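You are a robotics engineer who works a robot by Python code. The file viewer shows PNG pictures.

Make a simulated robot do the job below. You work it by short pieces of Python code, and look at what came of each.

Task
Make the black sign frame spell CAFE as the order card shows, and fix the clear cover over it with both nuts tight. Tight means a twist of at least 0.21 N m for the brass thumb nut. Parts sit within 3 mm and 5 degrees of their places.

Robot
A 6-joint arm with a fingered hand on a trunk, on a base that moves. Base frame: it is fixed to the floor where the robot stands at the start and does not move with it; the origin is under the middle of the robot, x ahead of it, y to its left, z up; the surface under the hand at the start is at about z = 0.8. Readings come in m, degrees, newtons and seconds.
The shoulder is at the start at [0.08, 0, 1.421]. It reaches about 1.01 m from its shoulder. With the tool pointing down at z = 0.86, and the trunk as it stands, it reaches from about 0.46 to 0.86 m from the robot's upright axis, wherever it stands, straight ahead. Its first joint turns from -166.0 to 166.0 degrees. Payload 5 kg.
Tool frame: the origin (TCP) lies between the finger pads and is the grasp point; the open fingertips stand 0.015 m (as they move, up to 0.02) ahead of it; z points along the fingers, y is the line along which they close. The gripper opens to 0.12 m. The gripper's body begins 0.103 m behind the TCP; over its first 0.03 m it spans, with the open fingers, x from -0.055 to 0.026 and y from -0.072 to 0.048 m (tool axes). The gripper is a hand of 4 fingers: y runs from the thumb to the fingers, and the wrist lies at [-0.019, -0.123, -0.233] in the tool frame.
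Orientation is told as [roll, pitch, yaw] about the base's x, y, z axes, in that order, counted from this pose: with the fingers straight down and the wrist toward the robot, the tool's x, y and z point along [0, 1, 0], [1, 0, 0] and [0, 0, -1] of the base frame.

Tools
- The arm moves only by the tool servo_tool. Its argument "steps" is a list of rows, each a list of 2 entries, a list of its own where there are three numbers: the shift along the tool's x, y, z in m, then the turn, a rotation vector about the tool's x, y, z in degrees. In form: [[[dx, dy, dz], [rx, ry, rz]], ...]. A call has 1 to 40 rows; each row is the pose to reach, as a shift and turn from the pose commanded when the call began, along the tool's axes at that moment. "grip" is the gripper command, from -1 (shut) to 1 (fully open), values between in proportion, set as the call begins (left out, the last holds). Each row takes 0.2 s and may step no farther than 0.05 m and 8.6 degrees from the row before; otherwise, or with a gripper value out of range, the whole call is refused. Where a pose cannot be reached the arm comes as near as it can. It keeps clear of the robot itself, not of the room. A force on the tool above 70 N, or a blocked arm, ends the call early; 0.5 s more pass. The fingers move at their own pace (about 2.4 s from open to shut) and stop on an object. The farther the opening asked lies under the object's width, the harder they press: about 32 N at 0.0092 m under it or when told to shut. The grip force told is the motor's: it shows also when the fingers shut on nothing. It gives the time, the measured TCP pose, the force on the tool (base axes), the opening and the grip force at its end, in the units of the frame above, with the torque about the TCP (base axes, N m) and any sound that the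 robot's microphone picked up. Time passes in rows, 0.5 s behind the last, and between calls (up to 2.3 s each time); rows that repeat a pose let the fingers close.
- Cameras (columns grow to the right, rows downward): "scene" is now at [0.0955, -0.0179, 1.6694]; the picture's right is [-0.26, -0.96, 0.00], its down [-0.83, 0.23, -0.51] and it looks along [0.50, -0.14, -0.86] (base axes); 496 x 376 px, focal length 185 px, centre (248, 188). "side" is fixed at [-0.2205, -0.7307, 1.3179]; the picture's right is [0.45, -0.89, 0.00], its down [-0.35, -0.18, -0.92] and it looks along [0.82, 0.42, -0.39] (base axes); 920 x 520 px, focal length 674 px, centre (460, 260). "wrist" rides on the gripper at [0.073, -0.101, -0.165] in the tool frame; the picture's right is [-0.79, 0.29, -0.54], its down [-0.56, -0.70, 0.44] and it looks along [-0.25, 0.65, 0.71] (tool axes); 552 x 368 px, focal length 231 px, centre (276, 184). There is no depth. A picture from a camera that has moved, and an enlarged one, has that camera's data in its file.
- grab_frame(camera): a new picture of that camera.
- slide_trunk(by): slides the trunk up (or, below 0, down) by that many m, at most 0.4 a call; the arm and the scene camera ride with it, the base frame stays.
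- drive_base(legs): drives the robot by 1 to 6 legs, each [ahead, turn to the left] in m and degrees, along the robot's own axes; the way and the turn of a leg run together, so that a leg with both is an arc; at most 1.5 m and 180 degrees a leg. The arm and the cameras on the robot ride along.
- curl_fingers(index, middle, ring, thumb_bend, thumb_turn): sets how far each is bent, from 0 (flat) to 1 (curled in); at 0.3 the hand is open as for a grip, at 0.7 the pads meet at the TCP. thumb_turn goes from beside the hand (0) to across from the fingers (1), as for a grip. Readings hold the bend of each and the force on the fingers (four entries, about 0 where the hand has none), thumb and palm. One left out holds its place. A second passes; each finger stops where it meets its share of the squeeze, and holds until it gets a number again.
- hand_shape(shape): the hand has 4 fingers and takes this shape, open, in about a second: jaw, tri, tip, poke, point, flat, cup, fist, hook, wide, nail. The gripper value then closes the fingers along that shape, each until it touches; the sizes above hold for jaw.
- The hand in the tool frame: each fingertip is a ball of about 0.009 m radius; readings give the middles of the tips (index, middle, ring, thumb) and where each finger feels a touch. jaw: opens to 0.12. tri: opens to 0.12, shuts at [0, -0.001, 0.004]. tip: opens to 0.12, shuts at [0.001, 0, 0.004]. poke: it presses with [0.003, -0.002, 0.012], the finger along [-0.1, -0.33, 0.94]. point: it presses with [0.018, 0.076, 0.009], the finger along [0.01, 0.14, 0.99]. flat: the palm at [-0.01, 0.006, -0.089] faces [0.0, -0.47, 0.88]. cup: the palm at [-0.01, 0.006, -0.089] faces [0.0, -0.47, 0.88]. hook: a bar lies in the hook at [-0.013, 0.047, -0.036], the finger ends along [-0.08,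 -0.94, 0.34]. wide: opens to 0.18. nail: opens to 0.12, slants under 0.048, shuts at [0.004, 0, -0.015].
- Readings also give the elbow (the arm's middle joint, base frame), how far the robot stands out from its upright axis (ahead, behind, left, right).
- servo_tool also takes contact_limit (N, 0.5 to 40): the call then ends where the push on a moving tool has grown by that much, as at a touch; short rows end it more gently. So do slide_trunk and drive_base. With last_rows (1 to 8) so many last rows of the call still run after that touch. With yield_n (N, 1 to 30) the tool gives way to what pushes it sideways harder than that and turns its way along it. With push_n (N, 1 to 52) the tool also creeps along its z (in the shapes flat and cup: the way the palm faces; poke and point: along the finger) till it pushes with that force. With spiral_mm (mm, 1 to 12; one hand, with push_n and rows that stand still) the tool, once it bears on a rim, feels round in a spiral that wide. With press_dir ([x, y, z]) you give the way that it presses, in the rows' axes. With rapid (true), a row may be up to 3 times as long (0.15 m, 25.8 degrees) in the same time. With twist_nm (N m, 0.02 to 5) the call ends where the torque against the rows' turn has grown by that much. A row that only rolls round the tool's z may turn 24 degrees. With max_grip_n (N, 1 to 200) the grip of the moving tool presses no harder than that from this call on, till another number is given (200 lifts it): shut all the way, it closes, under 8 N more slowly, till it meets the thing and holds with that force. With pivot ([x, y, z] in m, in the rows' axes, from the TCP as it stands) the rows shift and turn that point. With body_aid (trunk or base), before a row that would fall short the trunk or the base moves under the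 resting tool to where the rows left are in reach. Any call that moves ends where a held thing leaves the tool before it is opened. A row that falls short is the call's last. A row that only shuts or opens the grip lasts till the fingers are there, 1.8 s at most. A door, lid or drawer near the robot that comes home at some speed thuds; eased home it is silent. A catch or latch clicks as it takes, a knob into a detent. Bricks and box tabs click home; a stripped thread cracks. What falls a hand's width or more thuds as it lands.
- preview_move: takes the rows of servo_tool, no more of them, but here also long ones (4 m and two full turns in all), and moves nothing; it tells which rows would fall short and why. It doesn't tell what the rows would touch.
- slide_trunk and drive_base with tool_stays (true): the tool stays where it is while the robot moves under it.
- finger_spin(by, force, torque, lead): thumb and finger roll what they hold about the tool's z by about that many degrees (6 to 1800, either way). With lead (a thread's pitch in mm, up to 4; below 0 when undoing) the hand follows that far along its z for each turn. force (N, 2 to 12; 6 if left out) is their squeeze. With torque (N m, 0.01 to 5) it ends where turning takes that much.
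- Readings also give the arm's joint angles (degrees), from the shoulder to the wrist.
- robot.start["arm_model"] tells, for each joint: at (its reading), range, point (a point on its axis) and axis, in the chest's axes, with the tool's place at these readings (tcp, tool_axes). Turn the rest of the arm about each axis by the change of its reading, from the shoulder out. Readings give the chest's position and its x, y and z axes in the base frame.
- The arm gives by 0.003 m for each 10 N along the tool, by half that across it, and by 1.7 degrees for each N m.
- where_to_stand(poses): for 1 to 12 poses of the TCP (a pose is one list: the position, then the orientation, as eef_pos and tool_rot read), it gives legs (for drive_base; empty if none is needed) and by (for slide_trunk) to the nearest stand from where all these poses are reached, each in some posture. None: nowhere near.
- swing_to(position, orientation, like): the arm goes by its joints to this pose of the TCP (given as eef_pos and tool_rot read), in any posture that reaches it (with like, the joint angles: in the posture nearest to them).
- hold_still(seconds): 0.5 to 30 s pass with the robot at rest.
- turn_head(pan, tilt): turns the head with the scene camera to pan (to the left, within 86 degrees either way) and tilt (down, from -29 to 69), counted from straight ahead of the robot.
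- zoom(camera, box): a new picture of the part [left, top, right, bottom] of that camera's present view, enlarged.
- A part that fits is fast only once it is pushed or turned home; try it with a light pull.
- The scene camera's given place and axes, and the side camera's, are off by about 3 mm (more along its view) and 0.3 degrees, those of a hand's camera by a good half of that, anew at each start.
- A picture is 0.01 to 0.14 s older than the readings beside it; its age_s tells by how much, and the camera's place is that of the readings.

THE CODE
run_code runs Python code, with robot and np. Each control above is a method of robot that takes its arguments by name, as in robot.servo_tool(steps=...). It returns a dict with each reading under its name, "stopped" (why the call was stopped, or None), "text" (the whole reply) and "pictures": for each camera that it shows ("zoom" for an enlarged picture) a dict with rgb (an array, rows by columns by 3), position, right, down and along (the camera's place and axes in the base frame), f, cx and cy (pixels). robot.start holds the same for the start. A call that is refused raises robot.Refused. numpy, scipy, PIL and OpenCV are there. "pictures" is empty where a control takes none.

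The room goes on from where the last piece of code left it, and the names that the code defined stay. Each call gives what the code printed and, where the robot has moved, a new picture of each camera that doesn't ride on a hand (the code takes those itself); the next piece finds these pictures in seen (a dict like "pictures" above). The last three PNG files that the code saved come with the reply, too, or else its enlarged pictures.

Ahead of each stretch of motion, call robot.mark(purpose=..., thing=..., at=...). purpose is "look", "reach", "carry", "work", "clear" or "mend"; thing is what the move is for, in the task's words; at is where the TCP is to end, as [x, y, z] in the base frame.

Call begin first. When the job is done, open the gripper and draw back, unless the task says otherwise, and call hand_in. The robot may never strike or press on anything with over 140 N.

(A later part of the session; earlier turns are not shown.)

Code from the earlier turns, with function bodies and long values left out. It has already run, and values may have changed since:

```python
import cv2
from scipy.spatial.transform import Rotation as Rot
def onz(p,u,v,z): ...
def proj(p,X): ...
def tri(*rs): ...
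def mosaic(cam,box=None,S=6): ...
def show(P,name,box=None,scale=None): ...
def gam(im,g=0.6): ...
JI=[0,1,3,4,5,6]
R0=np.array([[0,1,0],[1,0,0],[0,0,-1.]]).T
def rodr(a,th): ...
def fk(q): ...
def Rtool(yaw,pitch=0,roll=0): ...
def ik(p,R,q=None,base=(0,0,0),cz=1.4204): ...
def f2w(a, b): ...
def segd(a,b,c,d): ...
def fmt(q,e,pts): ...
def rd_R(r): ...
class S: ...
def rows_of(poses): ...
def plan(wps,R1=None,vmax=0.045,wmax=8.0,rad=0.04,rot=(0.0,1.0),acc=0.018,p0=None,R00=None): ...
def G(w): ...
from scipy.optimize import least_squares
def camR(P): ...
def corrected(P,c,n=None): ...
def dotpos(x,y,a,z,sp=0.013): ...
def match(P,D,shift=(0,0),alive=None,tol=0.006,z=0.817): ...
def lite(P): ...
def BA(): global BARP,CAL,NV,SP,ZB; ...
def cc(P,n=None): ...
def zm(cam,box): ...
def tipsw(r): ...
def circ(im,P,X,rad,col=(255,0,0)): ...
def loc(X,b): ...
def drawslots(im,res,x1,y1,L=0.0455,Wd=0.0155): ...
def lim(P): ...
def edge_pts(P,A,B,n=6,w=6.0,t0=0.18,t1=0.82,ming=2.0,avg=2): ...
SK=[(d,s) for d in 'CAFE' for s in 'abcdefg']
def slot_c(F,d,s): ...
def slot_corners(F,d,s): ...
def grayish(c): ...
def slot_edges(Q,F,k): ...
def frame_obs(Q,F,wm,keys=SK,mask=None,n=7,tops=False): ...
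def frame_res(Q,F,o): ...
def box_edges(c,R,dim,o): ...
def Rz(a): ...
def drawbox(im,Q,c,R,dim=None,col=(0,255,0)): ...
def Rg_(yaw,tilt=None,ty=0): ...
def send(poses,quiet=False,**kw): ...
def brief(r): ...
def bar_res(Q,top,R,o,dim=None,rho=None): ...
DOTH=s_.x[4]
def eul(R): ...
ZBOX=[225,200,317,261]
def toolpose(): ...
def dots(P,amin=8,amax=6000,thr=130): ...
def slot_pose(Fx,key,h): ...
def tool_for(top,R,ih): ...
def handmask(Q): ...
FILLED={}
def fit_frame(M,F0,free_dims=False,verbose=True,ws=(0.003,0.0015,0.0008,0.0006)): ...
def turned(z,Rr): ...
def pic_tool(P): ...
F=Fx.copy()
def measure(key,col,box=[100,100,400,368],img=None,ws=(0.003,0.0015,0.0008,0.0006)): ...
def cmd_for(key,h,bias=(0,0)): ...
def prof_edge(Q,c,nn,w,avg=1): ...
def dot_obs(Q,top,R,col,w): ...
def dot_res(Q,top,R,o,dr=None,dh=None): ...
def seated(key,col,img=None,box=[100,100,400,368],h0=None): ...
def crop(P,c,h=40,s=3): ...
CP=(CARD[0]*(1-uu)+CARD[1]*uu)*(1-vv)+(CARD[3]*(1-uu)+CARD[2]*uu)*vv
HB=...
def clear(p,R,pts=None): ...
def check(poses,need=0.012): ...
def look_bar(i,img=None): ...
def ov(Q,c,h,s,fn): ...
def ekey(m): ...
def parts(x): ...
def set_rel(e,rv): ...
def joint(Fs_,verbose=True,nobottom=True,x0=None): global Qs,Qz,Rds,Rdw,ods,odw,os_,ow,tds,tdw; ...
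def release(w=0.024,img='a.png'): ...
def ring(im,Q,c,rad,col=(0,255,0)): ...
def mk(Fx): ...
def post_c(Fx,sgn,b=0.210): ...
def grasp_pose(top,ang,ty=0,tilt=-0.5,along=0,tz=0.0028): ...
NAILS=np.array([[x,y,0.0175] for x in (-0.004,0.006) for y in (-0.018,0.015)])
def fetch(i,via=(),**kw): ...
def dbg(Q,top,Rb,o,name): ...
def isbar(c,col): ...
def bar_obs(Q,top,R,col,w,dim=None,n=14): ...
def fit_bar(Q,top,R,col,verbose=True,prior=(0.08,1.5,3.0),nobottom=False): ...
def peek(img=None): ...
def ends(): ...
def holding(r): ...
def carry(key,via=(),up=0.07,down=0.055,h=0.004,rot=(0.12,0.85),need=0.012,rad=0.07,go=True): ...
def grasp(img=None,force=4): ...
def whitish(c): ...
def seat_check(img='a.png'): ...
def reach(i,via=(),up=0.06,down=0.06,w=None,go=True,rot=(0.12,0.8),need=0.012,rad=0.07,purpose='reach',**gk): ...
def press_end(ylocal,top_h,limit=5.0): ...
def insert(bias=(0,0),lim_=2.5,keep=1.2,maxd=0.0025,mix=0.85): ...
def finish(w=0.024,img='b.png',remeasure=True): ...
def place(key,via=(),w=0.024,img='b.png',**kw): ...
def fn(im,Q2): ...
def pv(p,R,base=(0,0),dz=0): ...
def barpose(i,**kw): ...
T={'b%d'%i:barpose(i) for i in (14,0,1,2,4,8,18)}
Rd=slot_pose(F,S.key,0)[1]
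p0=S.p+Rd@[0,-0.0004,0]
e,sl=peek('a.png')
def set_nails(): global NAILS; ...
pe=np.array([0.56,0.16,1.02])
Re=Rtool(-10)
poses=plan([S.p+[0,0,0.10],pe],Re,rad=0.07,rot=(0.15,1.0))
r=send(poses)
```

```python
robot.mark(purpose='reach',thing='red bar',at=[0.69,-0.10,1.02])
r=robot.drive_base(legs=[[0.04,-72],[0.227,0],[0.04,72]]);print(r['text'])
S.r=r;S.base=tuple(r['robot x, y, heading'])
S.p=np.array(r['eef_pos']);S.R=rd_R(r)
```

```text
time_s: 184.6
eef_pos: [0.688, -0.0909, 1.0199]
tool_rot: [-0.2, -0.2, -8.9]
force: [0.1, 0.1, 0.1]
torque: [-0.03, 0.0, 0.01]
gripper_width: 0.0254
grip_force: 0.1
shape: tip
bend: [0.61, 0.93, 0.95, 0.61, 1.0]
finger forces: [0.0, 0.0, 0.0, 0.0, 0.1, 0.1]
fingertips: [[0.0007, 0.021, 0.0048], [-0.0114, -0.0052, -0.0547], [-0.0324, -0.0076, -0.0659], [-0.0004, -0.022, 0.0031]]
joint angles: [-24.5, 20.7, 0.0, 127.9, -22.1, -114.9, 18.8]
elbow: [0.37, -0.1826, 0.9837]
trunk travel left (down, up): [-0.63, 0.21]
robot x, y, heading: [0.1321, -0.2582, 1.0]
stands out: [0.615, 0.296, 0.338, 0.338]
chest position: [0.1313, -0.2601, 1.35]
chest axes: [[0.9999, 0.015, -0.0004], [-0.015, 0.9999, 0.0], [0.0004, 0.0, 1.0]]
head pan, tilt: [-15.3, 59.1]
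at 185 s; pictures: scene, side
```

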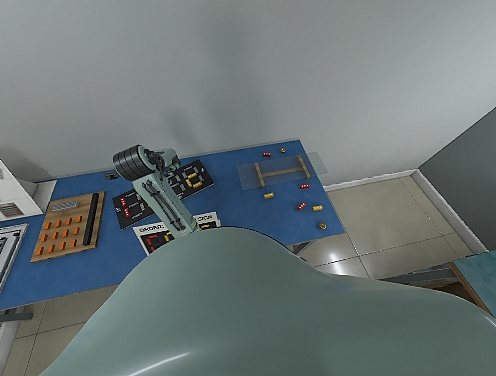

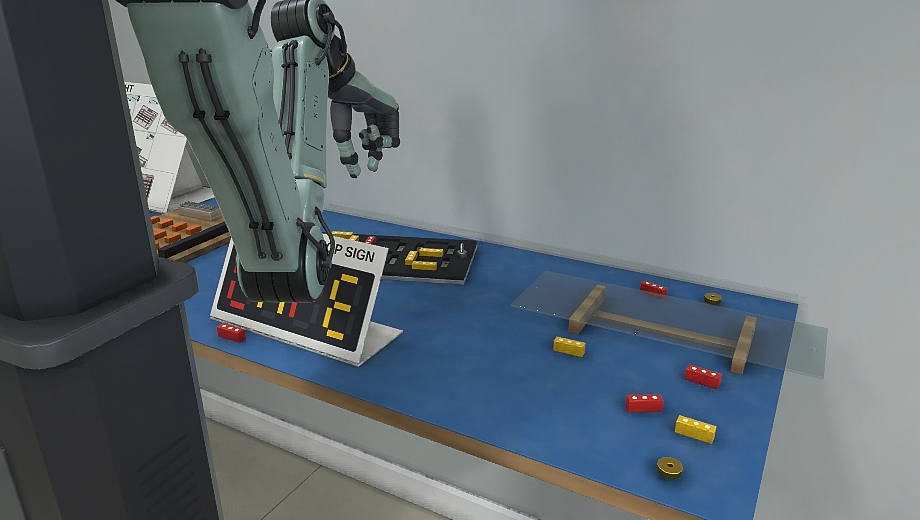

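```python
S.base=(0.1313,-0.2601,0.86)
M=mosaic('wrist',[0,60,450,368],S=3);Q,Fx,Rr,o,rr=fit_frame(M,F,ws=(0.004,0.0025,0.0012,0.0008))
tp,tR=pic_tool(M);piv=np.array(S.r['eef_pos']);tp=piv+Rr@(tp-piv);tR=Rr@tR
Rc=Rz(F[2]-Fx[2]);Cx=np.array([Fx[0],Fx[1],Fx[3]]);C0=np.array([F[0],F[1],F[3]])
tp=C0+Rc@(tp-Cx);tR=Rc@tR;print(tp,eul(tR@R0.T),S.r['eef_pos'],S.r['tool_rot'])
S.p=tp.copy();S.R=Rtool(-9.05,-0.05,-0.05);S.neu=np.zeros(2);S.offB=np.zeros(3)
def armclear(p,R,q=None):
    q,e,pts=ik(p,R,q,base=S.base,cz=S.r['chest position'][2])
    def sd(a,b):
        t=np.linspace(0,1,30)[:,None];A=a+(b-a)*t;return np.sqrt(((A[:,None]-CP[None])**2).sum(-1)).min()
    return q,e,round(sd(pts[2],pts[2]),3),round(sd(pts[2],pts[4]),3),round(sd(pts[3],pts[4]),3),np.round(pts[2],3)
for k,(p,R) in T.items():
    q,e,*c=armclear(p,R);print(k,np.round(q[JI]).astype(int),round(e,4),c)
```

```text
frame fit {'n': 317, 'med': 0.09, 'inl': 1.0} d mm [-1.6   0.55  0.23] deg [ 0.13 -0.03 -0.01]
[ 0.6892 -0.09    1.0193] [-0.21 -0.07 -8.91] [0.688, -0.0909, 1.0199] [-0.2, -0.2, -8.9]
b14 [-68 -15 129 -36 -99  61] 0.0 [np.float64(0.314), np.float64(0.259), np.float64(0.259), array([ 0.186, -0.324,  0.947])]
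b0 [ 70  13  98  33 -92 -56] 0.0 [np.float64(0.289), np.float64(0.289), np.float64(0.335), array([ 0.257, -0.38 ,  0.962])]
b1 [ 56  19  90  26 -82 -43] 0.0 [np.float64(0.269), np.float64(0.269), np.float64(0.303), array([ 0.308, -0.397,  0.978])]
b2 [  64   15   95   39 -106  -77] 0.0 [np.float64(0.282), np.float64(0.282), np.float64(0.324), array([ 0.276, -0.39 ,  0.968])]
b4 [ 27  34  66   3 -62  -5] 0.0 [np.float64(0.189), np.float64(0.188), np.float64(0.202), array([ 0.442, -0.374,  1.032])]
b8 [ 41   1 113  23 -85 -36] 0.0 [np.float64(0.252), np.float64(0.232), np.float64(0.221), array([ 0.248, -0.29 ,  0.944])]
b18 [  8  15  95   0 -73   0] 0.0 [np.float64(0.17), np.float64(0.088), np.float64(0.076), array([ 0.356, -0.276,  0.968])]
Ca [-38  33  69 -17 -66  26] 0.0 [np.float64(0.155), np.float64(0.095), np.float64(0.074), array([ 0.409, -0.099,  1.03 ])]
Cd [-44  16  96 -19 -78  28] 0.0 [np.float64(0.201), np.float64(0.102), np.float64(0.094), array([ 0.317, -0.155,  0.969])]
Fa [-19  27  79  -3 -67   5] 0.0 [np.float64(0.132), np.float64(0.075), np.float64(0.049), array([ 0.416, -0.186,  1.004])]
Fg [-19  18  94  -3 -72   5] 0.0 [np.float64(0.162), np.float64(0.071), np.float64(0.052), array([ 0.362, -0.205,  0.974])]
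Ea [ -8  28  78   4 -67  -6] 0.0 [np.float64(0.119), np.float64(0.073), np.float64(0.05), array([ 0.431, -0.223,  1.007])]
Ef [ -25   43   50  -39 -100   97] 0.0 [np.float64(0.14), np.float64(0.126), np.float64(0.107), array([ 0.487, -0.125,  1.079])]
nutfar [ 34  45  46   6 -54 -10] 0.0 [np.float64(0.249), np.float64(0.249), np.float64(0.278), array([ 0.475, -0.43 ,  1.088])]
nutnear [ 73  -1 117  16 -82 -25] 0.0 [np.float64(0.273), np.float64(0.273), np.float64(0.296), array([ 0.22 , -0.287,  0.942])]
postL [-41  28  79  -5 -70   7] 0.0 [np.float64(0.171), np.float64(0.095), np.float64(0.079), array([ 0.376, -0.108,  1.008])]
postR [ -4  21  90  -3 -74   5] 0.0 [np.float64(0.142), np.float64(0.068), np.float64(0.044), array([ 0.39 , -0.243,  0.983])]
cover [ 41  23  82  23 -76 -39] 0.0 [np.float64(0.232), np.float64(0.232), np.float64(0.247), array([ 0.361, -0.387,  0.992])]
cover2 [-24  19  89  -4 -71   7] 0.0 [np.float64(0.164), np.float64(0.064), np.float64(0.046), array([ 0.363, -0.19 ,  0.977])]
at 185 s; pictures: 924_zoom.png, 925_zoom.png, 926_zoom.png
```

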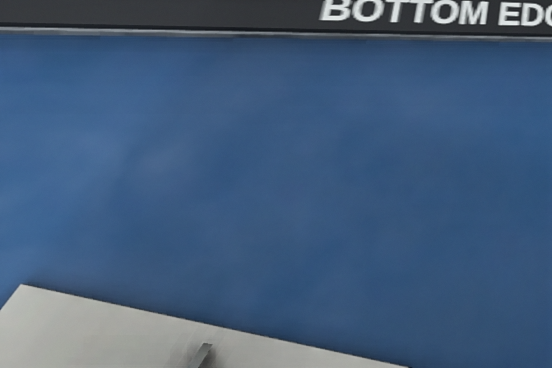

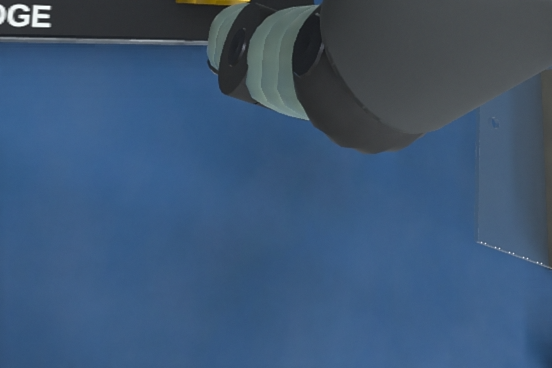

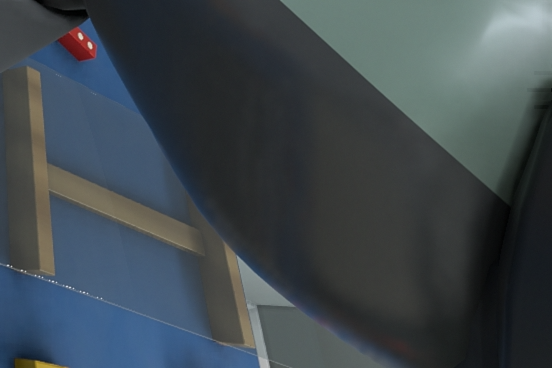

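```python
def armclear(p,R,q=None,cz=None):
    q,e,pts=ik(p,R,q,base=S.base,cz=S.r['chest position'][2] if cz is None else cz)
    t=np.linspace(0,1,30)[:,None];A=pts[3]+(pts[4]-pts[3])*t
    return q,e,min(np.sqrt(((A[:,None]-CP[None])**2).sum(-1)).min(),np.linalg.norm(CP-pts[2],axis=1).min()-0.035)
for k,(p,R) in T.items():
    s_=''
    for cz in (1.35,1.42,1.45,1.48,1.51):
        q,e,c=armclear(p,R,cz=cz);s_+=' | %s j4 %3d c %.3f'%('ok' if e<1e-3 else 'NO',q[3],c)
    print('%8s'%k,s_)
print(S.base)
for dz in (0.07,0.10):
    print(dz,[(k,pv(p,R,dz=dz)[:110]) for k,(p,R) in T.items() if k in('b14','b8','nutnear')])
```

```text
b14  | ok j4 129 c 0.259 | ok j4 119 c 0.259 | ok j4 114 c 0.259 | ok j4 109 c 0.259 | ok j4 103 c 0.259
      b0  | ok j4  98 c 0.254 | ok j4  88 c 0.281 | ok j4  83 c 0.294 | ok j4  78 c 0.308 | ok j4  72 c 0.323
      b1  | ok j4  89 c 0.234 | ok j4  79 c 0.260 | ok j4  74 c 0.273 | ok j4  68 c 0.287 | ok j4  61 c 0.305
      b2  | ok j4  95 c 0.247 | ok j4  85 c 0.274 | ok j4  80 c 0.287 | ok j4  74 c 0.301 | ok j4  68 c 0.317
      b4  | ok j4  66 c 0.154 | ok j4  53 c 0.195 | ok j4  45 c 0.221 | ok j4  34 c 0.256 | NO j4   7 c 0.311
      b8  | ok j4 113 c 0.217 | ok j4 103 c 0.239 | ok j4  98 c 0.245 | ok j4  93 c 0.250 | ok j4  88 c 0.255
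     b18  | ok j4  95 c 0.076 | ok j4  85 c 0.099 | ok j4  80 c 0.110 | ok j4  74 c 0.122 | ok j4  68 c 0.135
      Ca  | ok j4  68 c 0.074 | ok j4  56 c 0.111 | ok j4  49 c 0.127 | ok j4  40 c 0.142 | ok j4  26 c 0.157
      Cd  | ok j4  96 c 0.094 | ok j4  86 c 0.106 | ok j4  82 c 0.110 | ok j4  76 c 0.111 | ok j4  70 c 0.112
      Fa  | ok j4  79 c 0.049 | ok j4  68 c 0.093 | ok j4  63 c 0.113 | ok j4  56 c 0.132 | ok j4  48 c 0.153
      Fg  | ok j4  93 c 0.052 | ok j4  84 c 0.084 | ok j4  79 c 0.098 | ok j4  73 c 0.111 | ok j4  67 c 0.124
      Ea  | ok j4  77 c 0.050 | ok j4  67 c 0.094 | ok j4  61 c 0.116 | ok j4  54 c 0.138 | ok j4  45 c 0.162
      Ef  | ok j4  50 c 0.105 | ok j4  30 c 0.167 | NO j4  16 c 0.204 | NO j4  21 c 0.205 | NO j4  19 c 0.216
  nutfar  | ok j4  45 c 0.214 | ok j4  17 c 0.301 | NO j4  17 c 0.312 | NO j4  17 c 0.324 | NO j4  18 c 0.334
 nutnear  | ok j4 116 c 0.238 | ok j4 106 c 0.275 | ok j4 102 c 0.290 | ok j4  97 c 0.305 | ok j4  91 c 0.320
   postL  | ok j4  78 c 0.079 | ok j4  68 c 0.106 | ok j4  62 c 0.117 | ok j4  56 c 0.126 | ok j4  47 c 0.134
   postR  | ok j4  90 c 0.044 | ok j4  80 c 0.084 | ok j4  75 c 0.101 | ok j4  69 c 0.119 | ok j4  63 c 0.136
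   cover  | ok j4  81 c 0.197 | ok j4  70 c 0.223 | ok j4  64 c 0.238 | ok j4  58 c 0.256 | ok j4  49 c 0.279
  cover2  | ok j4  89 c 0.046 | ok j4  78 c 0.077 | ok j4  73 c 0.090 | ok j4  67 c 0.103 | ok j4  60 c 0.115
(0.1313, -0.2601, 0.86)
0.07 [('b14', 'ok'), ('b8', 'ok'), ('nutnear', 'ok')]
0.1 [('b14', 'ok'), ('b8', 'ok'), ('nutnear', 'ok')]
at 185 s; pictures: scene, side
```

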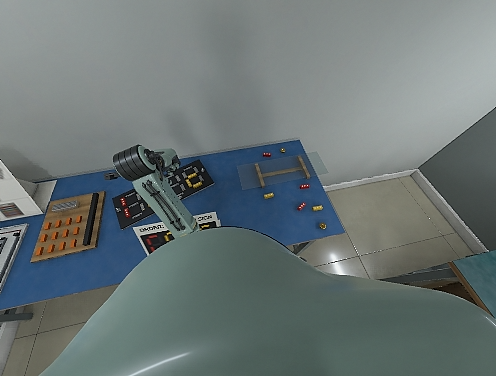

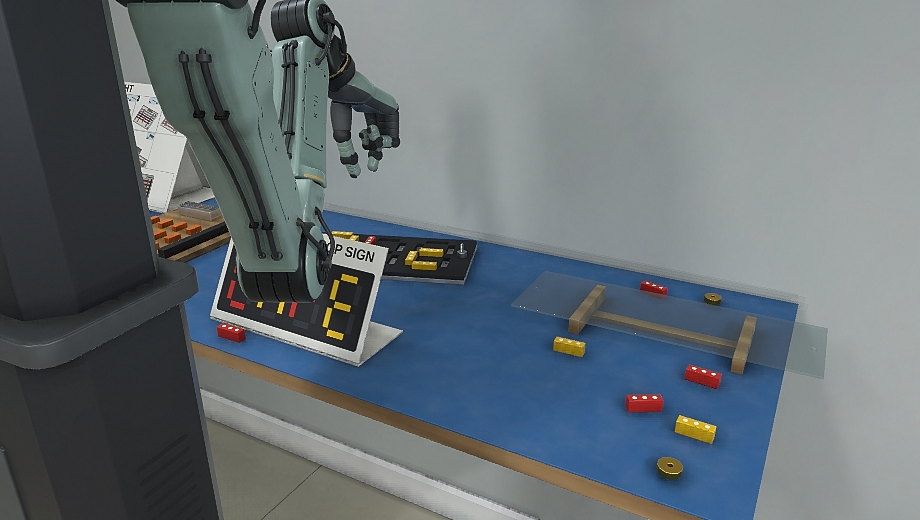

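```python
robot.mark(purpose='reach',thing='red bar',at=[0.428,-0.006,0.82])
r=robot.slide_trunk(by=0.065,tool_stays=True);S.r=r;brief(r)
M=mosaic('wrist',[0,60,450,368],S=3);Q,Fx,Rr,o,rr=fit_frame(M,F,ws=(0.004,0.0025,0.0012,0.0008))
tp,tR=pic_tool(M);piv=np.array(S.r['eef_pos']);tp=piv+Rr@(tp-piv);tR=Rr@tR
Rc=Rz(F[2]-Fx[2]);Cx=np.array([Fx[0],Fx[1],Fx[3]]);tp=C0+Rc@(tp-Cx);tR=Rc@tR;print(tp,eul(tR@R0.T))
S.p=tp.copy();S.R=Rot.from_rotvec(0.5*Rot.from_matrix(tR@S.R.T).as_rotvec()).as_matrix()@S.R
def check(poses,need=0.012):
    q=np.array(S.r['joint angles'],float);worst=0;cl=9;j6=0;j4=999;hc=(9,'');dq=0
    for p,R in poses:
        qn,e,c=armclear(p,R,q);dq=max(dq,abs(qn-q).max());q=qn;worst=max(worst,e);cl=min(cl,c);j6=min(j6,q[5]);j4=min(j4,q[3])
        d=clear(p,R);k=min(d,key=d.get);hc=min(hc,(d[k],k))
    pvw=robot.preview_move(steps=rows_of(poses))['text'].split('\n')[0]
    print('rows',len(poses),'ik %.4f forearm-card %.3f hand-card %.3f %s j6min %d j4min %d dq %d'%(worst,cl,hc[0],hc[1],j6,j4,dq),pvw[:200])
    return worst<1e-3 and hc[0]>need and cl>0.068 and pvw.startswith('every')
HB['tips']=([-0.012,-0.033,0.003],[0.013,0.027,0.017]);HB['tips2']=([-0.012,-0.036,-0.008],[0.013,0.034,0.003]);HB['mid']=([-0.014,-0.048,-0.025],[0.018,0.042,-0.008])
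S.off=np.array([0.0015,0,0])
poses=reach(14,via=[[0.47,-0.02,1.02]],up=0.001,down=[-0.012,0,0.07],go=False,tilt=-2,rad=0.06)
for p,R in poses: d=clear(p,R);k=min(d,key=d.get);print(p,k,round(d[k],4))
```

```text
t 186.2 pos [0.6866, -0.0899, 1.0195] rot [-0.2, -0.1, -9.0] F [-0.2, 0.1, -1.0] w 0.0254 gf 0.1 ff [0.0, 0.0, 0.1, 0.0, 0.0, 0.1] err [-2.6  0.1  0.2] cz 1.4134  
frame fit {'n': 318, 'med': 0.09, 'inl': 1.0} d mm [-1.59  0.68  0.33] deg [ 0.11 -0.   -0.01]
[ 0.6887 -0.0904  1.0189] [-0.19 -0.01 -8.95]
rows 13 ik 0.0000 forearm-card 0.182 hand-card 0.004 tips j6min -114 j4min 119 dq 8 every row is in reach
[ 0.6722 -0.0851  1.0197] tips 0.1091
[ 0.6386 -0.0743  1.0199] tips 0.0812
[ 0.5967 -0.0608  1.0199] tips 0.0563
[ 0.5547 -0.0473  1.02  ] tips 0.0528
[ 0.5128 -0.0338  1.0189] tips 0.0525
[ 0.4742 -0.0219  1.0029] tips 0.0564
[ 0.4486 -0.0147  0.9682] tips 0.0603
[ 0.4323 -0.0106  0.9275] tips 0.0539
[ 0.423  -0.0077  0.8864] tips 0.0409
[ 0.4226 -0.0067  0.8548] tips 0.0253
[ 0.4256 -0.0065  0.8339] tips 0.012
[ 0.4275 -0.0065  0.8235] tips 0.005
[ 0.4275 -0.0065  0.819 ] tips 0.0037
at 186 s; pictures: scene, side, 942_zoom.png, 943_zoom.png, 944_zoom.png
```

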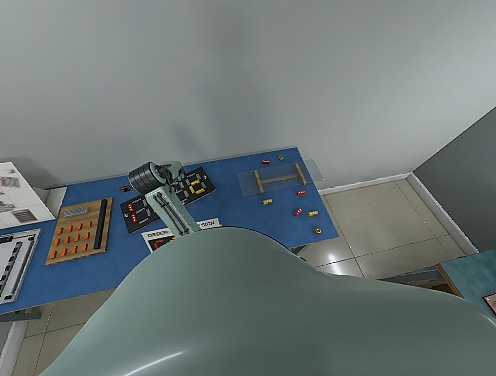

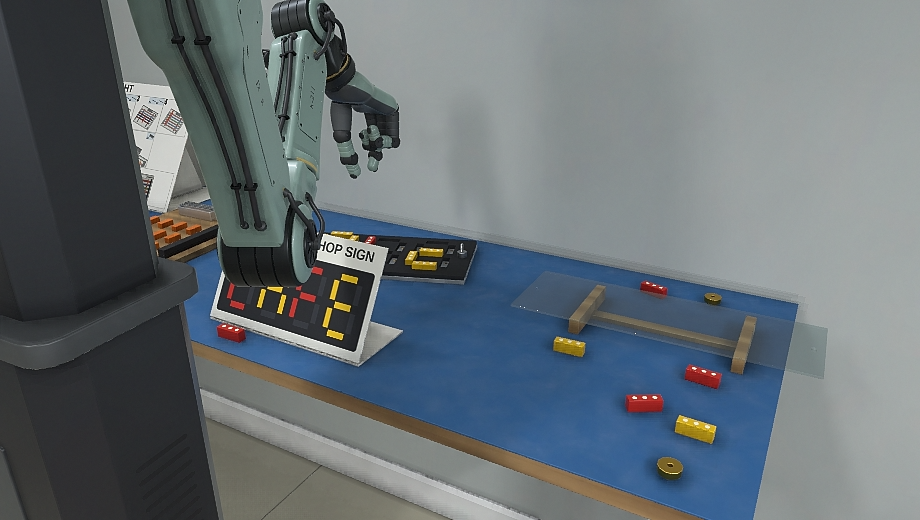

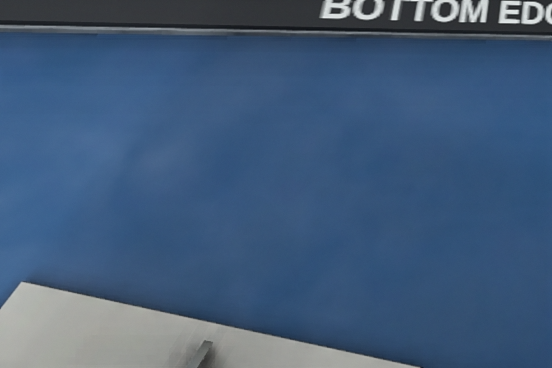

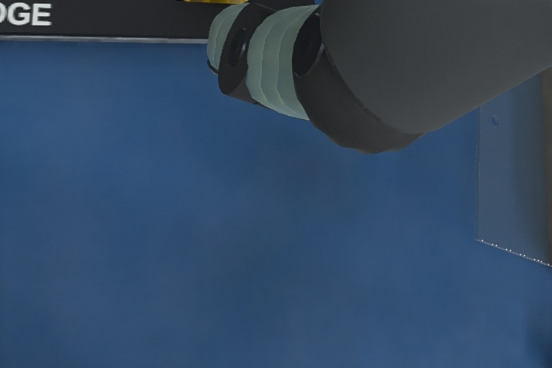

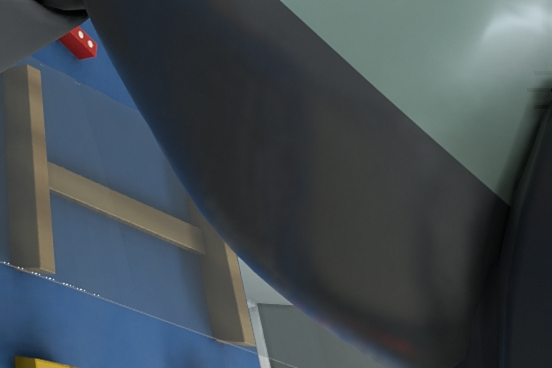

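```python
S.gk=dict(tilt=-2);S.i=14
pg,Rg=grasp_pose(np.r_[BARP[14][:2],ZB-DOTH],BARP[14][2],**S.gk);ph=pg+[-0.002,0,0.017]
poses=plan([[0.47,-0.02,1.02],pg+[-0.010,0,0.08],ph],Rg,rad=0.06,rot=(0.1,0.8));assert check(poses)
r=send(poses,grip=G(0.021))
d=look_bar(14,'a.png');print(S.r['fingertips'])
show(zm('side',[195,295,272,350]),'b.png')
```

```text
rows 12 ik 0.0000 forearm-card 0.182 hand-card 0.012 tips j6min -114 j4min 122 dq 7 every row is in reach
t 188.9 pos [0.4254, -0.007, 0.8374] rot [0.0, -2.0, -2.7] F [-0.5, -0.9, 0.5] w 0.0235 gf 0.0 ff [0.1, 0.1, 0.0, 0.1, 0.0, 0.0] err [-1.6 -0.5  1.4] cz 1.4134  
bar fit {'nd': 106, 'ne': 59, 'med': 0.13, 'inl': 0.99} [0.   0.02]
to grasp pose mm [  3.03   1.   -18.1 ] dyaw 0.12 true-cmd [-1.03 -1.    1.1 ]
[[0.0002, 0.0201, 0.005], [-0.0099, -0.0049, -0.0542], [-0.0314, -0.008, -0.065], [0.0001, -0.0217, 0.0025]]
at 189 s; pictures: scene, side, a.png, b.png
```

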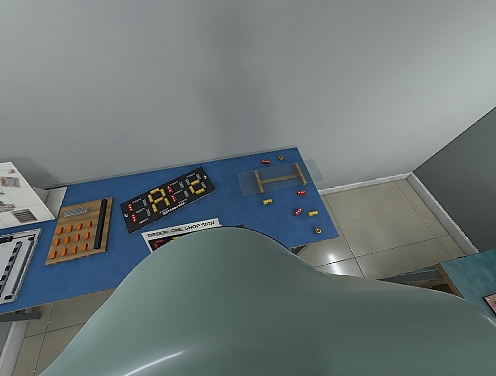

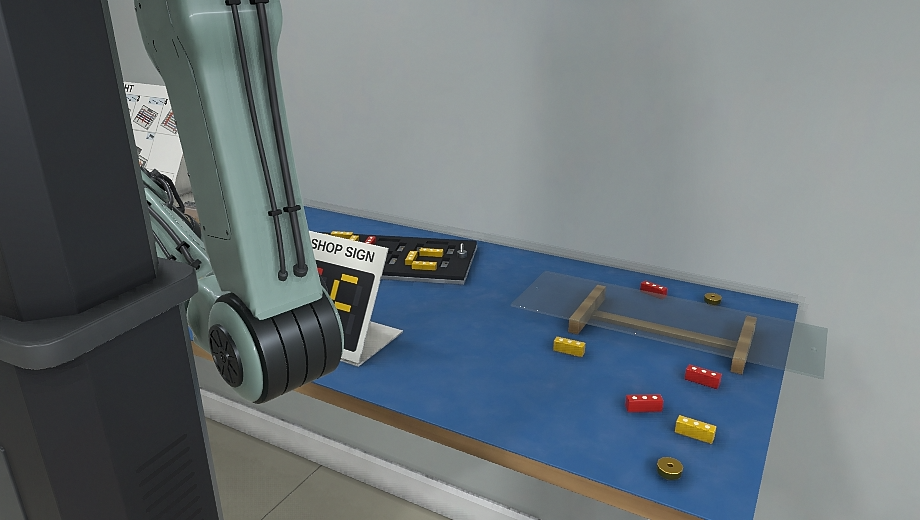

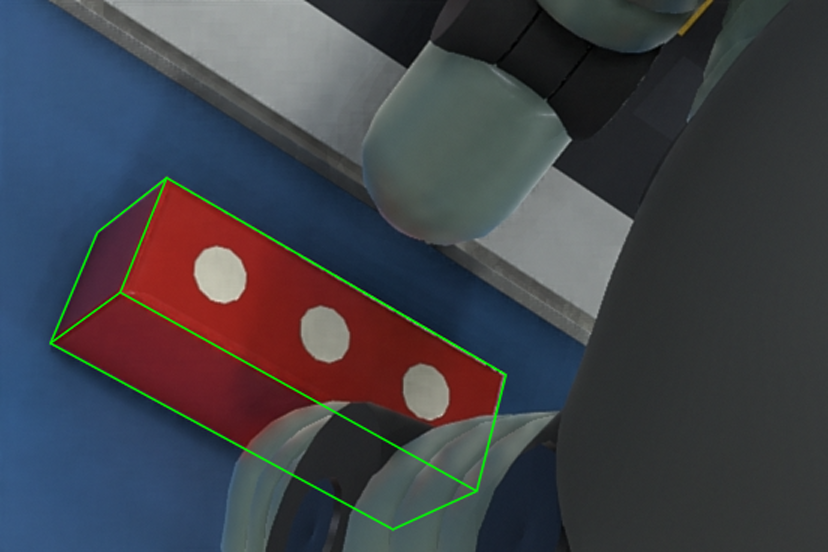

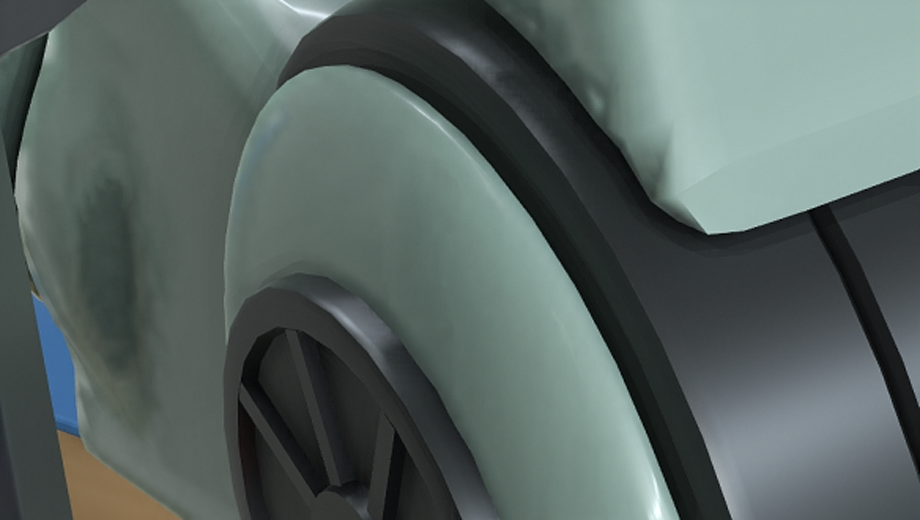

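```python
z=zm('wrist',ZBOX);Q=cc(z)
for uv,zz in (((300/1.5,156/1.5),-0.018),((520/1.5,300/1.5),-0.018),((300/1.5,125/1.5),-0.012)):
    print(S.g['Rb'].T@(onz(Q,*uv,S.g['top'][2]+zz)-S.g['top']))
p1=S.p+d-[0.0008,0,0]
r=send([(p1+[-0.0008,0,0.012],S.R),(p1+[-0.0003,0,0.006],S.R),(p1+[0,0,0.002],S.R),(p1,S.R)],contact_limit=3)
assert not r['stopped']
d=look_bar(14);S.g['d'][0]=min(S.g['d'][0],0.0005)
grasp('a.png')
```

```text
[ 0.0299  0.0023 -0.018 ]
[ 0.0283 -0.0311 -0.018 ]
[ 0.0295  0.0058 -0.012 ]
t 190.1 pos [0.4285, -0.0061, 0.8198] rot [0.1, -2.2, -2.6] F [-0.1, -0.3, -0.2] w 0.0235 gf 0.0 ff [0.0, 0.0, 0.1, 0.0, 0.0, 0.1] err [-0.8 -0.6  1.9] cz 1.4134  
bar fit {'nd': 108, 'ne': 49, 'med': 0.16, 'inl': 0.96} [-0.03  0.05]
to grasp pose mm [ 0.13 -0.29 -0.33] dyaw 0.12 true-cmd [-0.36 -0.7   1.43]
t 191.8 pos [0.4284, -0.0063, 0.8185] rot [0.1, -2.2, -2.6] F [0.28, -0.02, 0.64] w 0.0081 gf 3.7 ff [3.8, 0.0, 0.0, 0.1, 3.3, 0.1] err [-1.  -0.5  1. ] cz 1.4134 [[0.0016, 0.0057, 0.0047], None, None, [0.0007, -0.0081, 0.0039]] 
bar fit {'nd': 85, 'ne': 51, 'med': 0.16, 'inl': 0.98} [ 0.07 -0.01]
in hand [ 1.21 -1.14  2.74] [0.05 2.51 4.12] world [ 0.4285 -0.006   0.8148] [-0.08  0.38  1.4 ] bar yaw -0.4
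at 192 s; pictures: scene, side, a.png
```

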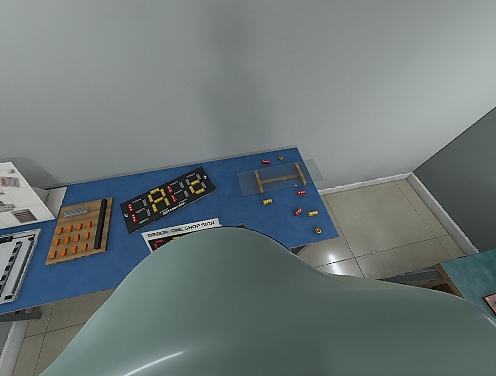

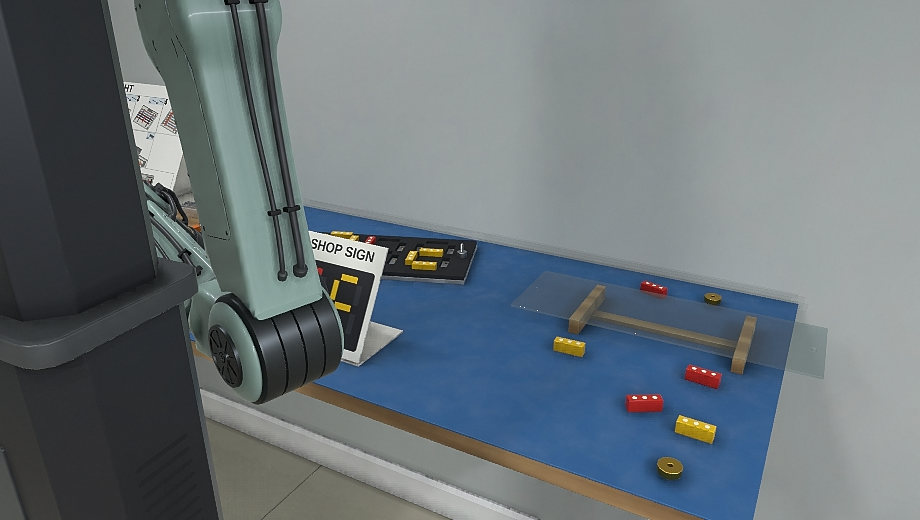

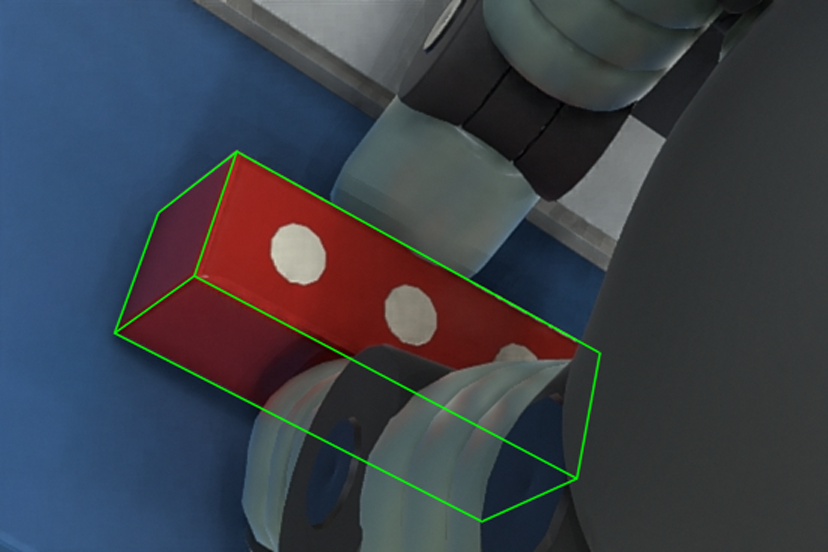

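```python
S.p=S.p+[0,0,0.0011];S.neu=np.array([0.0,-0.0003])
S.offF=np.r_[S.neu,-0.0002]-slot_pose(F,('C','d'),0)[1]@[0,0.0004,0]
carry(('C','d'),via=[[0.44,0.16,0.90],[0.60,0.19,0.90]],h=0.0048,up=[-0.012,0,0.075],rot=(0.25,0.85),need=0.003)
S.ih=S.ih0;measure(S.key,S.col,img='a.png')
```

```text
rows 15 ik 0.0000 forearm-card 0.109 hand-card 0.012 tips j6min -103 j4min 88 dq 6 every row is in reach
t 195.1 pos [0.6732, 0.1269, 0.8378] rot [0.2, -2.3, 13.7] F [-0.6, -0.2, 0.5] w 0.0083 gf 3.7 ff [3.6, 0.1, 0.0, 0.0, 3.6, 0.0] err [-0.5 -1.2 -0. ] cz 1.4134 [[0.0023, 0.0061, 0.0047], None, None, [0.0007, -0.0079, 0.0045]] 
frame fit {'n': 68, 'med': 0.04, 'inl': 0.97} d mm [-1.5  -0.33  0.7 ] deg [ 0.02  0.02 -0.03]
bar fit {'nd': 78, 'ne': 61, 'med': 0.13, 'inl': 0.99} [0.   0.01]
in hand [ 1.96 -1.4   2.59] [-0.02  3.09  1.93] | bar vs slot mm [-0.67  1.21  4.08] [-0.05  0.79 -2.2 ] | true-cmd [-0.26 -0.35 -1.06]
at 195 s; pictures: scene, side, a.png
```

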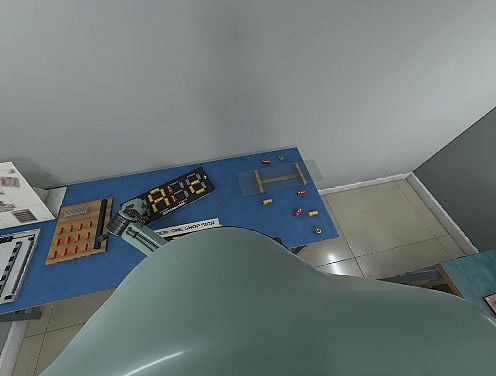

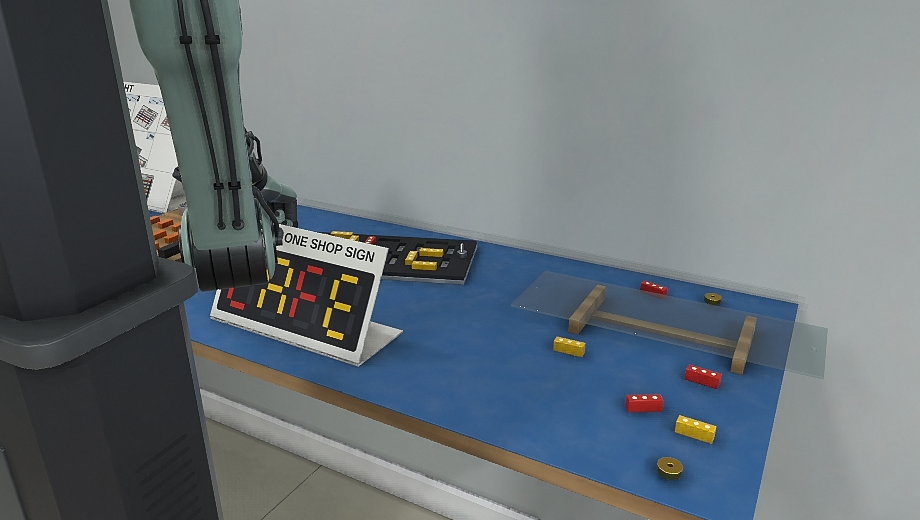

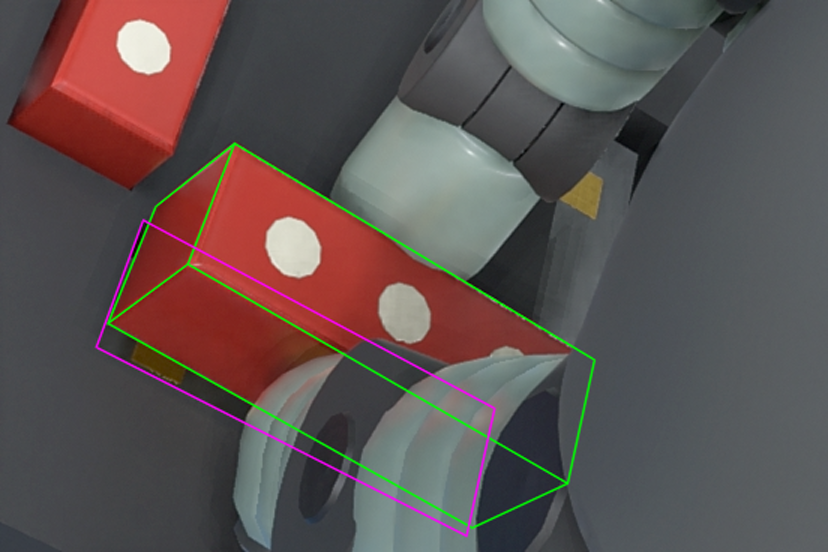

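```python
def fpt(Fx,a,b,dz=0):
    c,s=np.cos(Fx[2]),np.sin(Fx[2]);return np.array([Fx[0]+c*a-s*b,Fx[1]+s*a+c*b,Fx[3]+dz])
OUT=np.array([0.09,0.225])
def outer_obs(Q,Fx,wm,mask=None):
    o=[];Cn=[(1,1),(1,-1),(-1,-1),(-1,1)]
    for e in range(4):
        A,B=[np.array(Cn[k%4],float) for k in (e,e+1)];mid=(A+B)/2
        nout=fpt(Fx,*mid)-fpt(Fx,0,0)
        if (Q['position']-fpt(Fx,*(mid*OUT)))@nout>0: continue     # its side shows: skip
        N=int(np.linalg.norm((A-B)*OUT)/0.012)
        for t in (np.arange(N)+0.5)/N:
            ab=A+(B-A)*t;X=fpt(Fx,*(ab*OUT));dep=(X-Q['position'])@Q['along']
            if dep<0.06: continue
            d=fpt(Fx,*(B*OUT))-fpt(Fx,*(A*OUT));d*=0.003/np.linalg.norm(d)
            for _,u,v,nx,ny,g,c0,c1 in edge_pts(Q,X-d,X+d,1,max(wm*Q['f']/dep,2),0.5,0.5):
                bl=lambda c:c[2]>1.5*c[0] and c[2]>45
                if ((bl(c0) and grayish(c1)) or (bl(c1) and grayish(c0))) and (mask is None or not mask(u,v)): o.append((*ab,u,v,nx,ny))
    return np.array(o).reshape(-1,6)
def outer_res(Q,Fx,o,out=None):
    if not len(o): return np.zeros(0)
    out=OUT if out is None else out
    return ((proj(Q,np.array([fpt(Fx,*(m[:2]*out)) for m in o]))-o[:,2:4])*o[:,4:6]).sum(1)
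Qf,Ff,_,_,_=fit_frame(M,F,verbose=False,ws=(0.004,0.0025,0.0012,0.0008))   # the high view taken after the drive
for wm in (0.004,0.002,0.001):
    o=outer_obs(Qf,Ff,wm);s_=least_squares(lambda x:outer_res(Qf,Ff,o,x),OUT,x_scale=1e-3,loss='soft_l1');OUT=s_.x
print(OUT,len(o),np.median(abs(s_.fun)),{(a,b) for a,b in np.trunc(o[:,:2])})
def fit_frame(M,F0,free_dims=False,verbose=True,ws=(0.003,0.0015,0.0008,0.0006)):
    Q0_=cc(M);lim(Q0_);x=np.zeros(6);msk=handmask(Q0_);keys=[k for k in SK if k not in FILLED]
    piv=np.array(S.r['eef_pos'])
    def un(x):
        Fx=F0.copy();Fx[:4]+=x[:4]
        Rr=Rot.from_rotvec([x[4],x[5],0]).as_matrix();Q=dict(Q0_)
        for k in ('right','down','along'): Q[k]=Rr@Q0_[k]
        Q['position']=piv+Rr@(Q0_['position']-piv)
        return Q,Fx,Rr
    for it,wm in enumerate(ws):
        Q,Fx,_=un(x);o=frame_obs(Q,Fx,wm,keys=keys,mask=msk,tops=wm<0.001,n=12);oo=outer_obs(Q,Fx,wm,msk)
        def rs(x):
            Q,Fx,_=un(x);return np.r_[frame_res(Q,Fx,o),outer_res(Q,Fx,oo)*0.7,x[4:6]/np.radians(0.15 if it>1 else 0.01),x[2]/np.radians(0.3)]
        s_=least_squares(rs,x,x_scale=1e-3,loss='cauchy' if it else 'soft_l1',f_scale=0.3 if it>1 else 1.0);x=s_.x
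    Q,Fx,Rr=un(x)
    S.fq=dict(n=len(o),no=len(oo),med=round(float(np.median(abs(s_.fun))),2),inl=round(float(np.mean(abs(s_.fun)<0.6)),2))
    if verbose: print('frame fit',S.fq,'d mm',np.round(x[[0,1,3]]*1e3,2),'deg',np.round(np.degrees(x[[2,4,5]]),2))
    return Q,Fx,Rr,o,s_.fun[:len(o)]
S.ih=S.ih0;measure(S.key,S.col,box=[60,40,420,368])
im=gam(S.m['M']['rgb']).copy();Qm=turned(S.m['M'],np.eye(3))
for k in SK:
    C=proj(Qm,slot_corners(S.m['Fx'],*k));cv2.polylines(im,[np.round((C-0.5)*16).astype(np.int32)],True,(255,0,255),1,cv2.LINE_AA,4)
show(im,'a.png')
```

```text
[0.087  0.2268] 42 0.034268841727355115 {(np.float64(1.0), np.float64(0.0)), (np.float64(0.0), np.float64(-1.0))}
frame fit {'n': 106, 'no': 9, 'med': 0.04, 'inl': 0.97} d mm [-1.55 -0.29  0.65] deg [-0.02  0.07 -0.03]
bar fit {'nd': 78, 'ne': 60, 'med': 0.14, 'inl': 0.99} [-0.    0.01]
in hand [ 1.96 -1.4   2.59] [-0.02  3.08  1.93] | bar vs slot mm [-0.73  1.13  4.13] [ 0.    0.77 -2.15] | true-cmd [-0.21 -0.39 -1.01]
at 195 s; pictures: a.png
```

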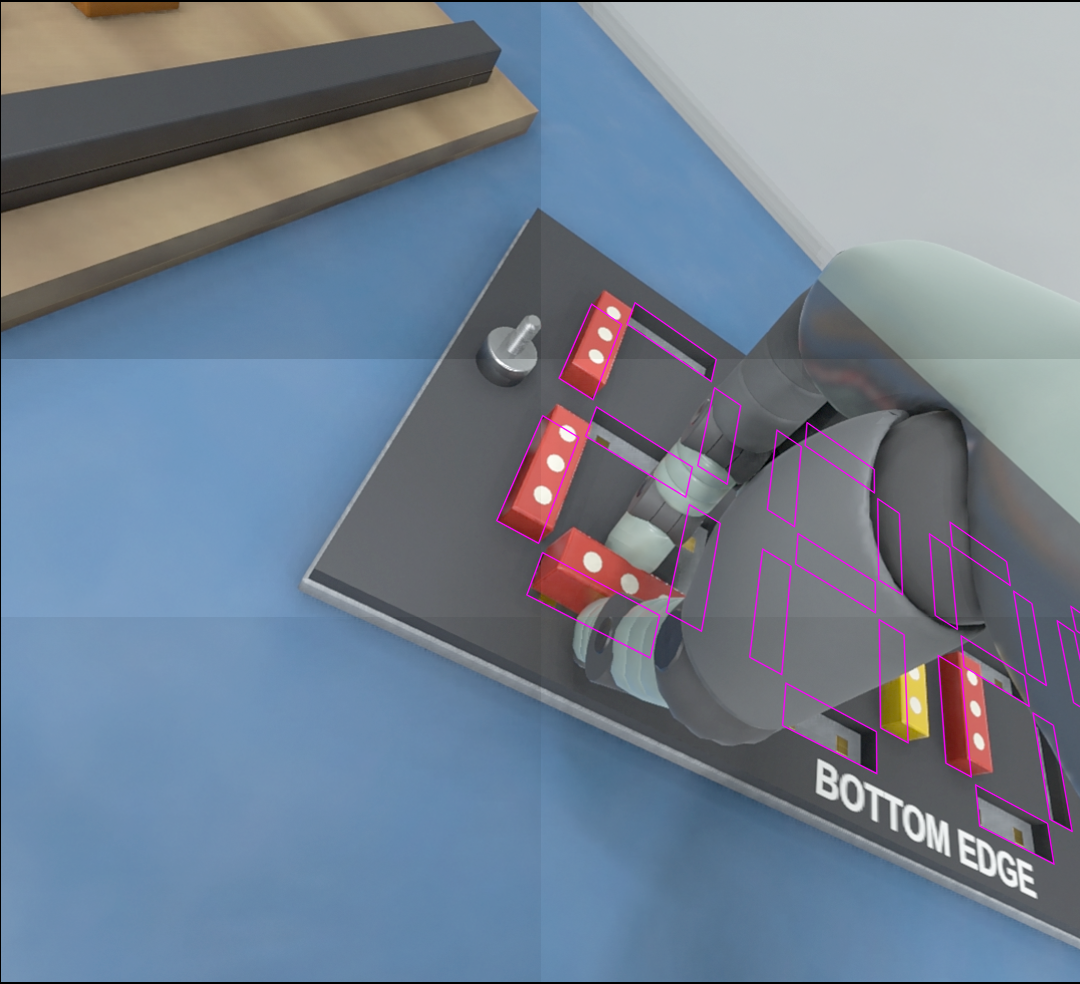

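```python
S.neu=np.array([-0.0002,-0.0003])
def measure_(key,col,**kw): return _measure(key,col,box=[70,70,420,368],**kw)
_measure=measure;measure=measure_
finish(0.024,remeasure=False)
```

```text
end height -0.83
t 196.5 pos [0.6741, 0.1267, 0.8324] rot [0.1, -2.4, 15.6] F [-0.5, -1.4, 1.3] w 0.0083 gf 3.8 ff [3.4, 0.0, 0.0, 0.0, 3.9, 0.0] err [-0.6 -0.9 -0.5] cz 1.4134 [[0.0015, 0.0065, 0.0056], None, None, [0.0004, -0.008, 0.0039]] 
inserted: bar vs slot mm [ 0.11  0.73 -0.12] [-0.01  0.75 -0.25] dot slip px [array([ 5.7, -0.9]), array([2.7, 1.1])] true-cmd [-0.32 -0.09 -0.3 ]
Traceback (most recent call last):
  File "code94", line 4, in <module>
    finish(0.024,remeasure=False)
    ~~~~~~^^^^^^^^^^^^^^^^^^^^^^^
  File "code75", line 22, in finish
    assert e[2]<0.0009 and abs(e[:2]).max()<0.0013 and all(np.linalg.norm(s_)<4 for s_ in sl),'check the insertion'
           ^^^^^^^^^^^^^^^^^^^^^^^^^^^^^^^^^^^^^^^^^^^^^^^^^^^^^^^^^^^^^^^^^^^^^^^^^^^^^^^^^^
AssertionError: check the insertion
at 197 s; pictures: scene, side, a.png
```

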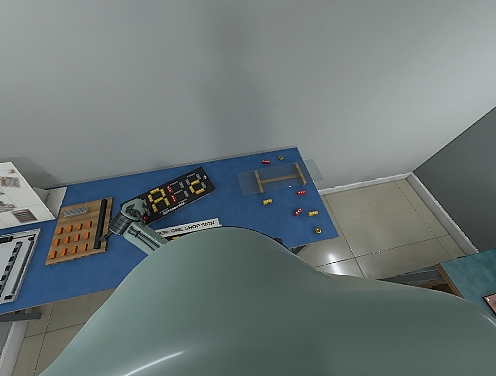

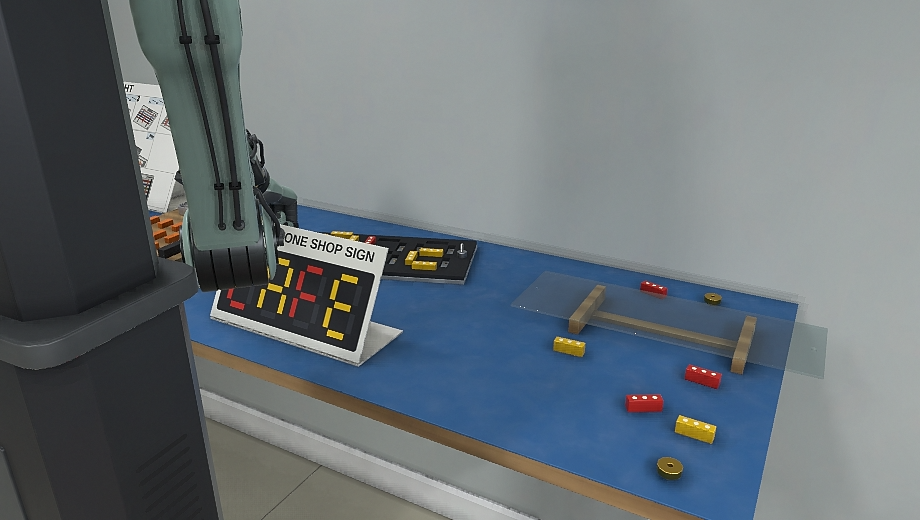

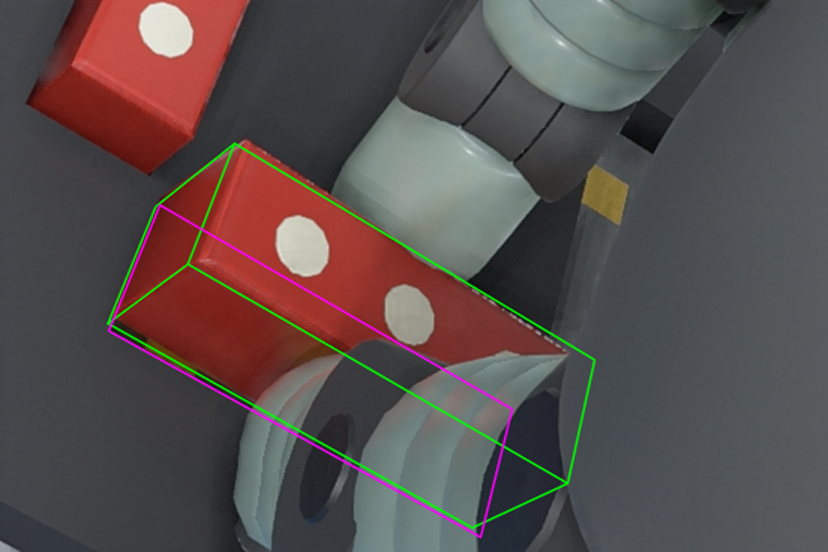

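```python
ends()
```

```text
bar fit {'nd': 73, 'ne': 23, 'med': 0.14, 'inl': 0.99} [-0. -0.]
[ 3.    0.23 -0.71]
end -1 [  0.29 -21.01  -1.6 ]
end 1 [ 0.85 22.93  0.71]
at 197 s; pictures: a.png
```

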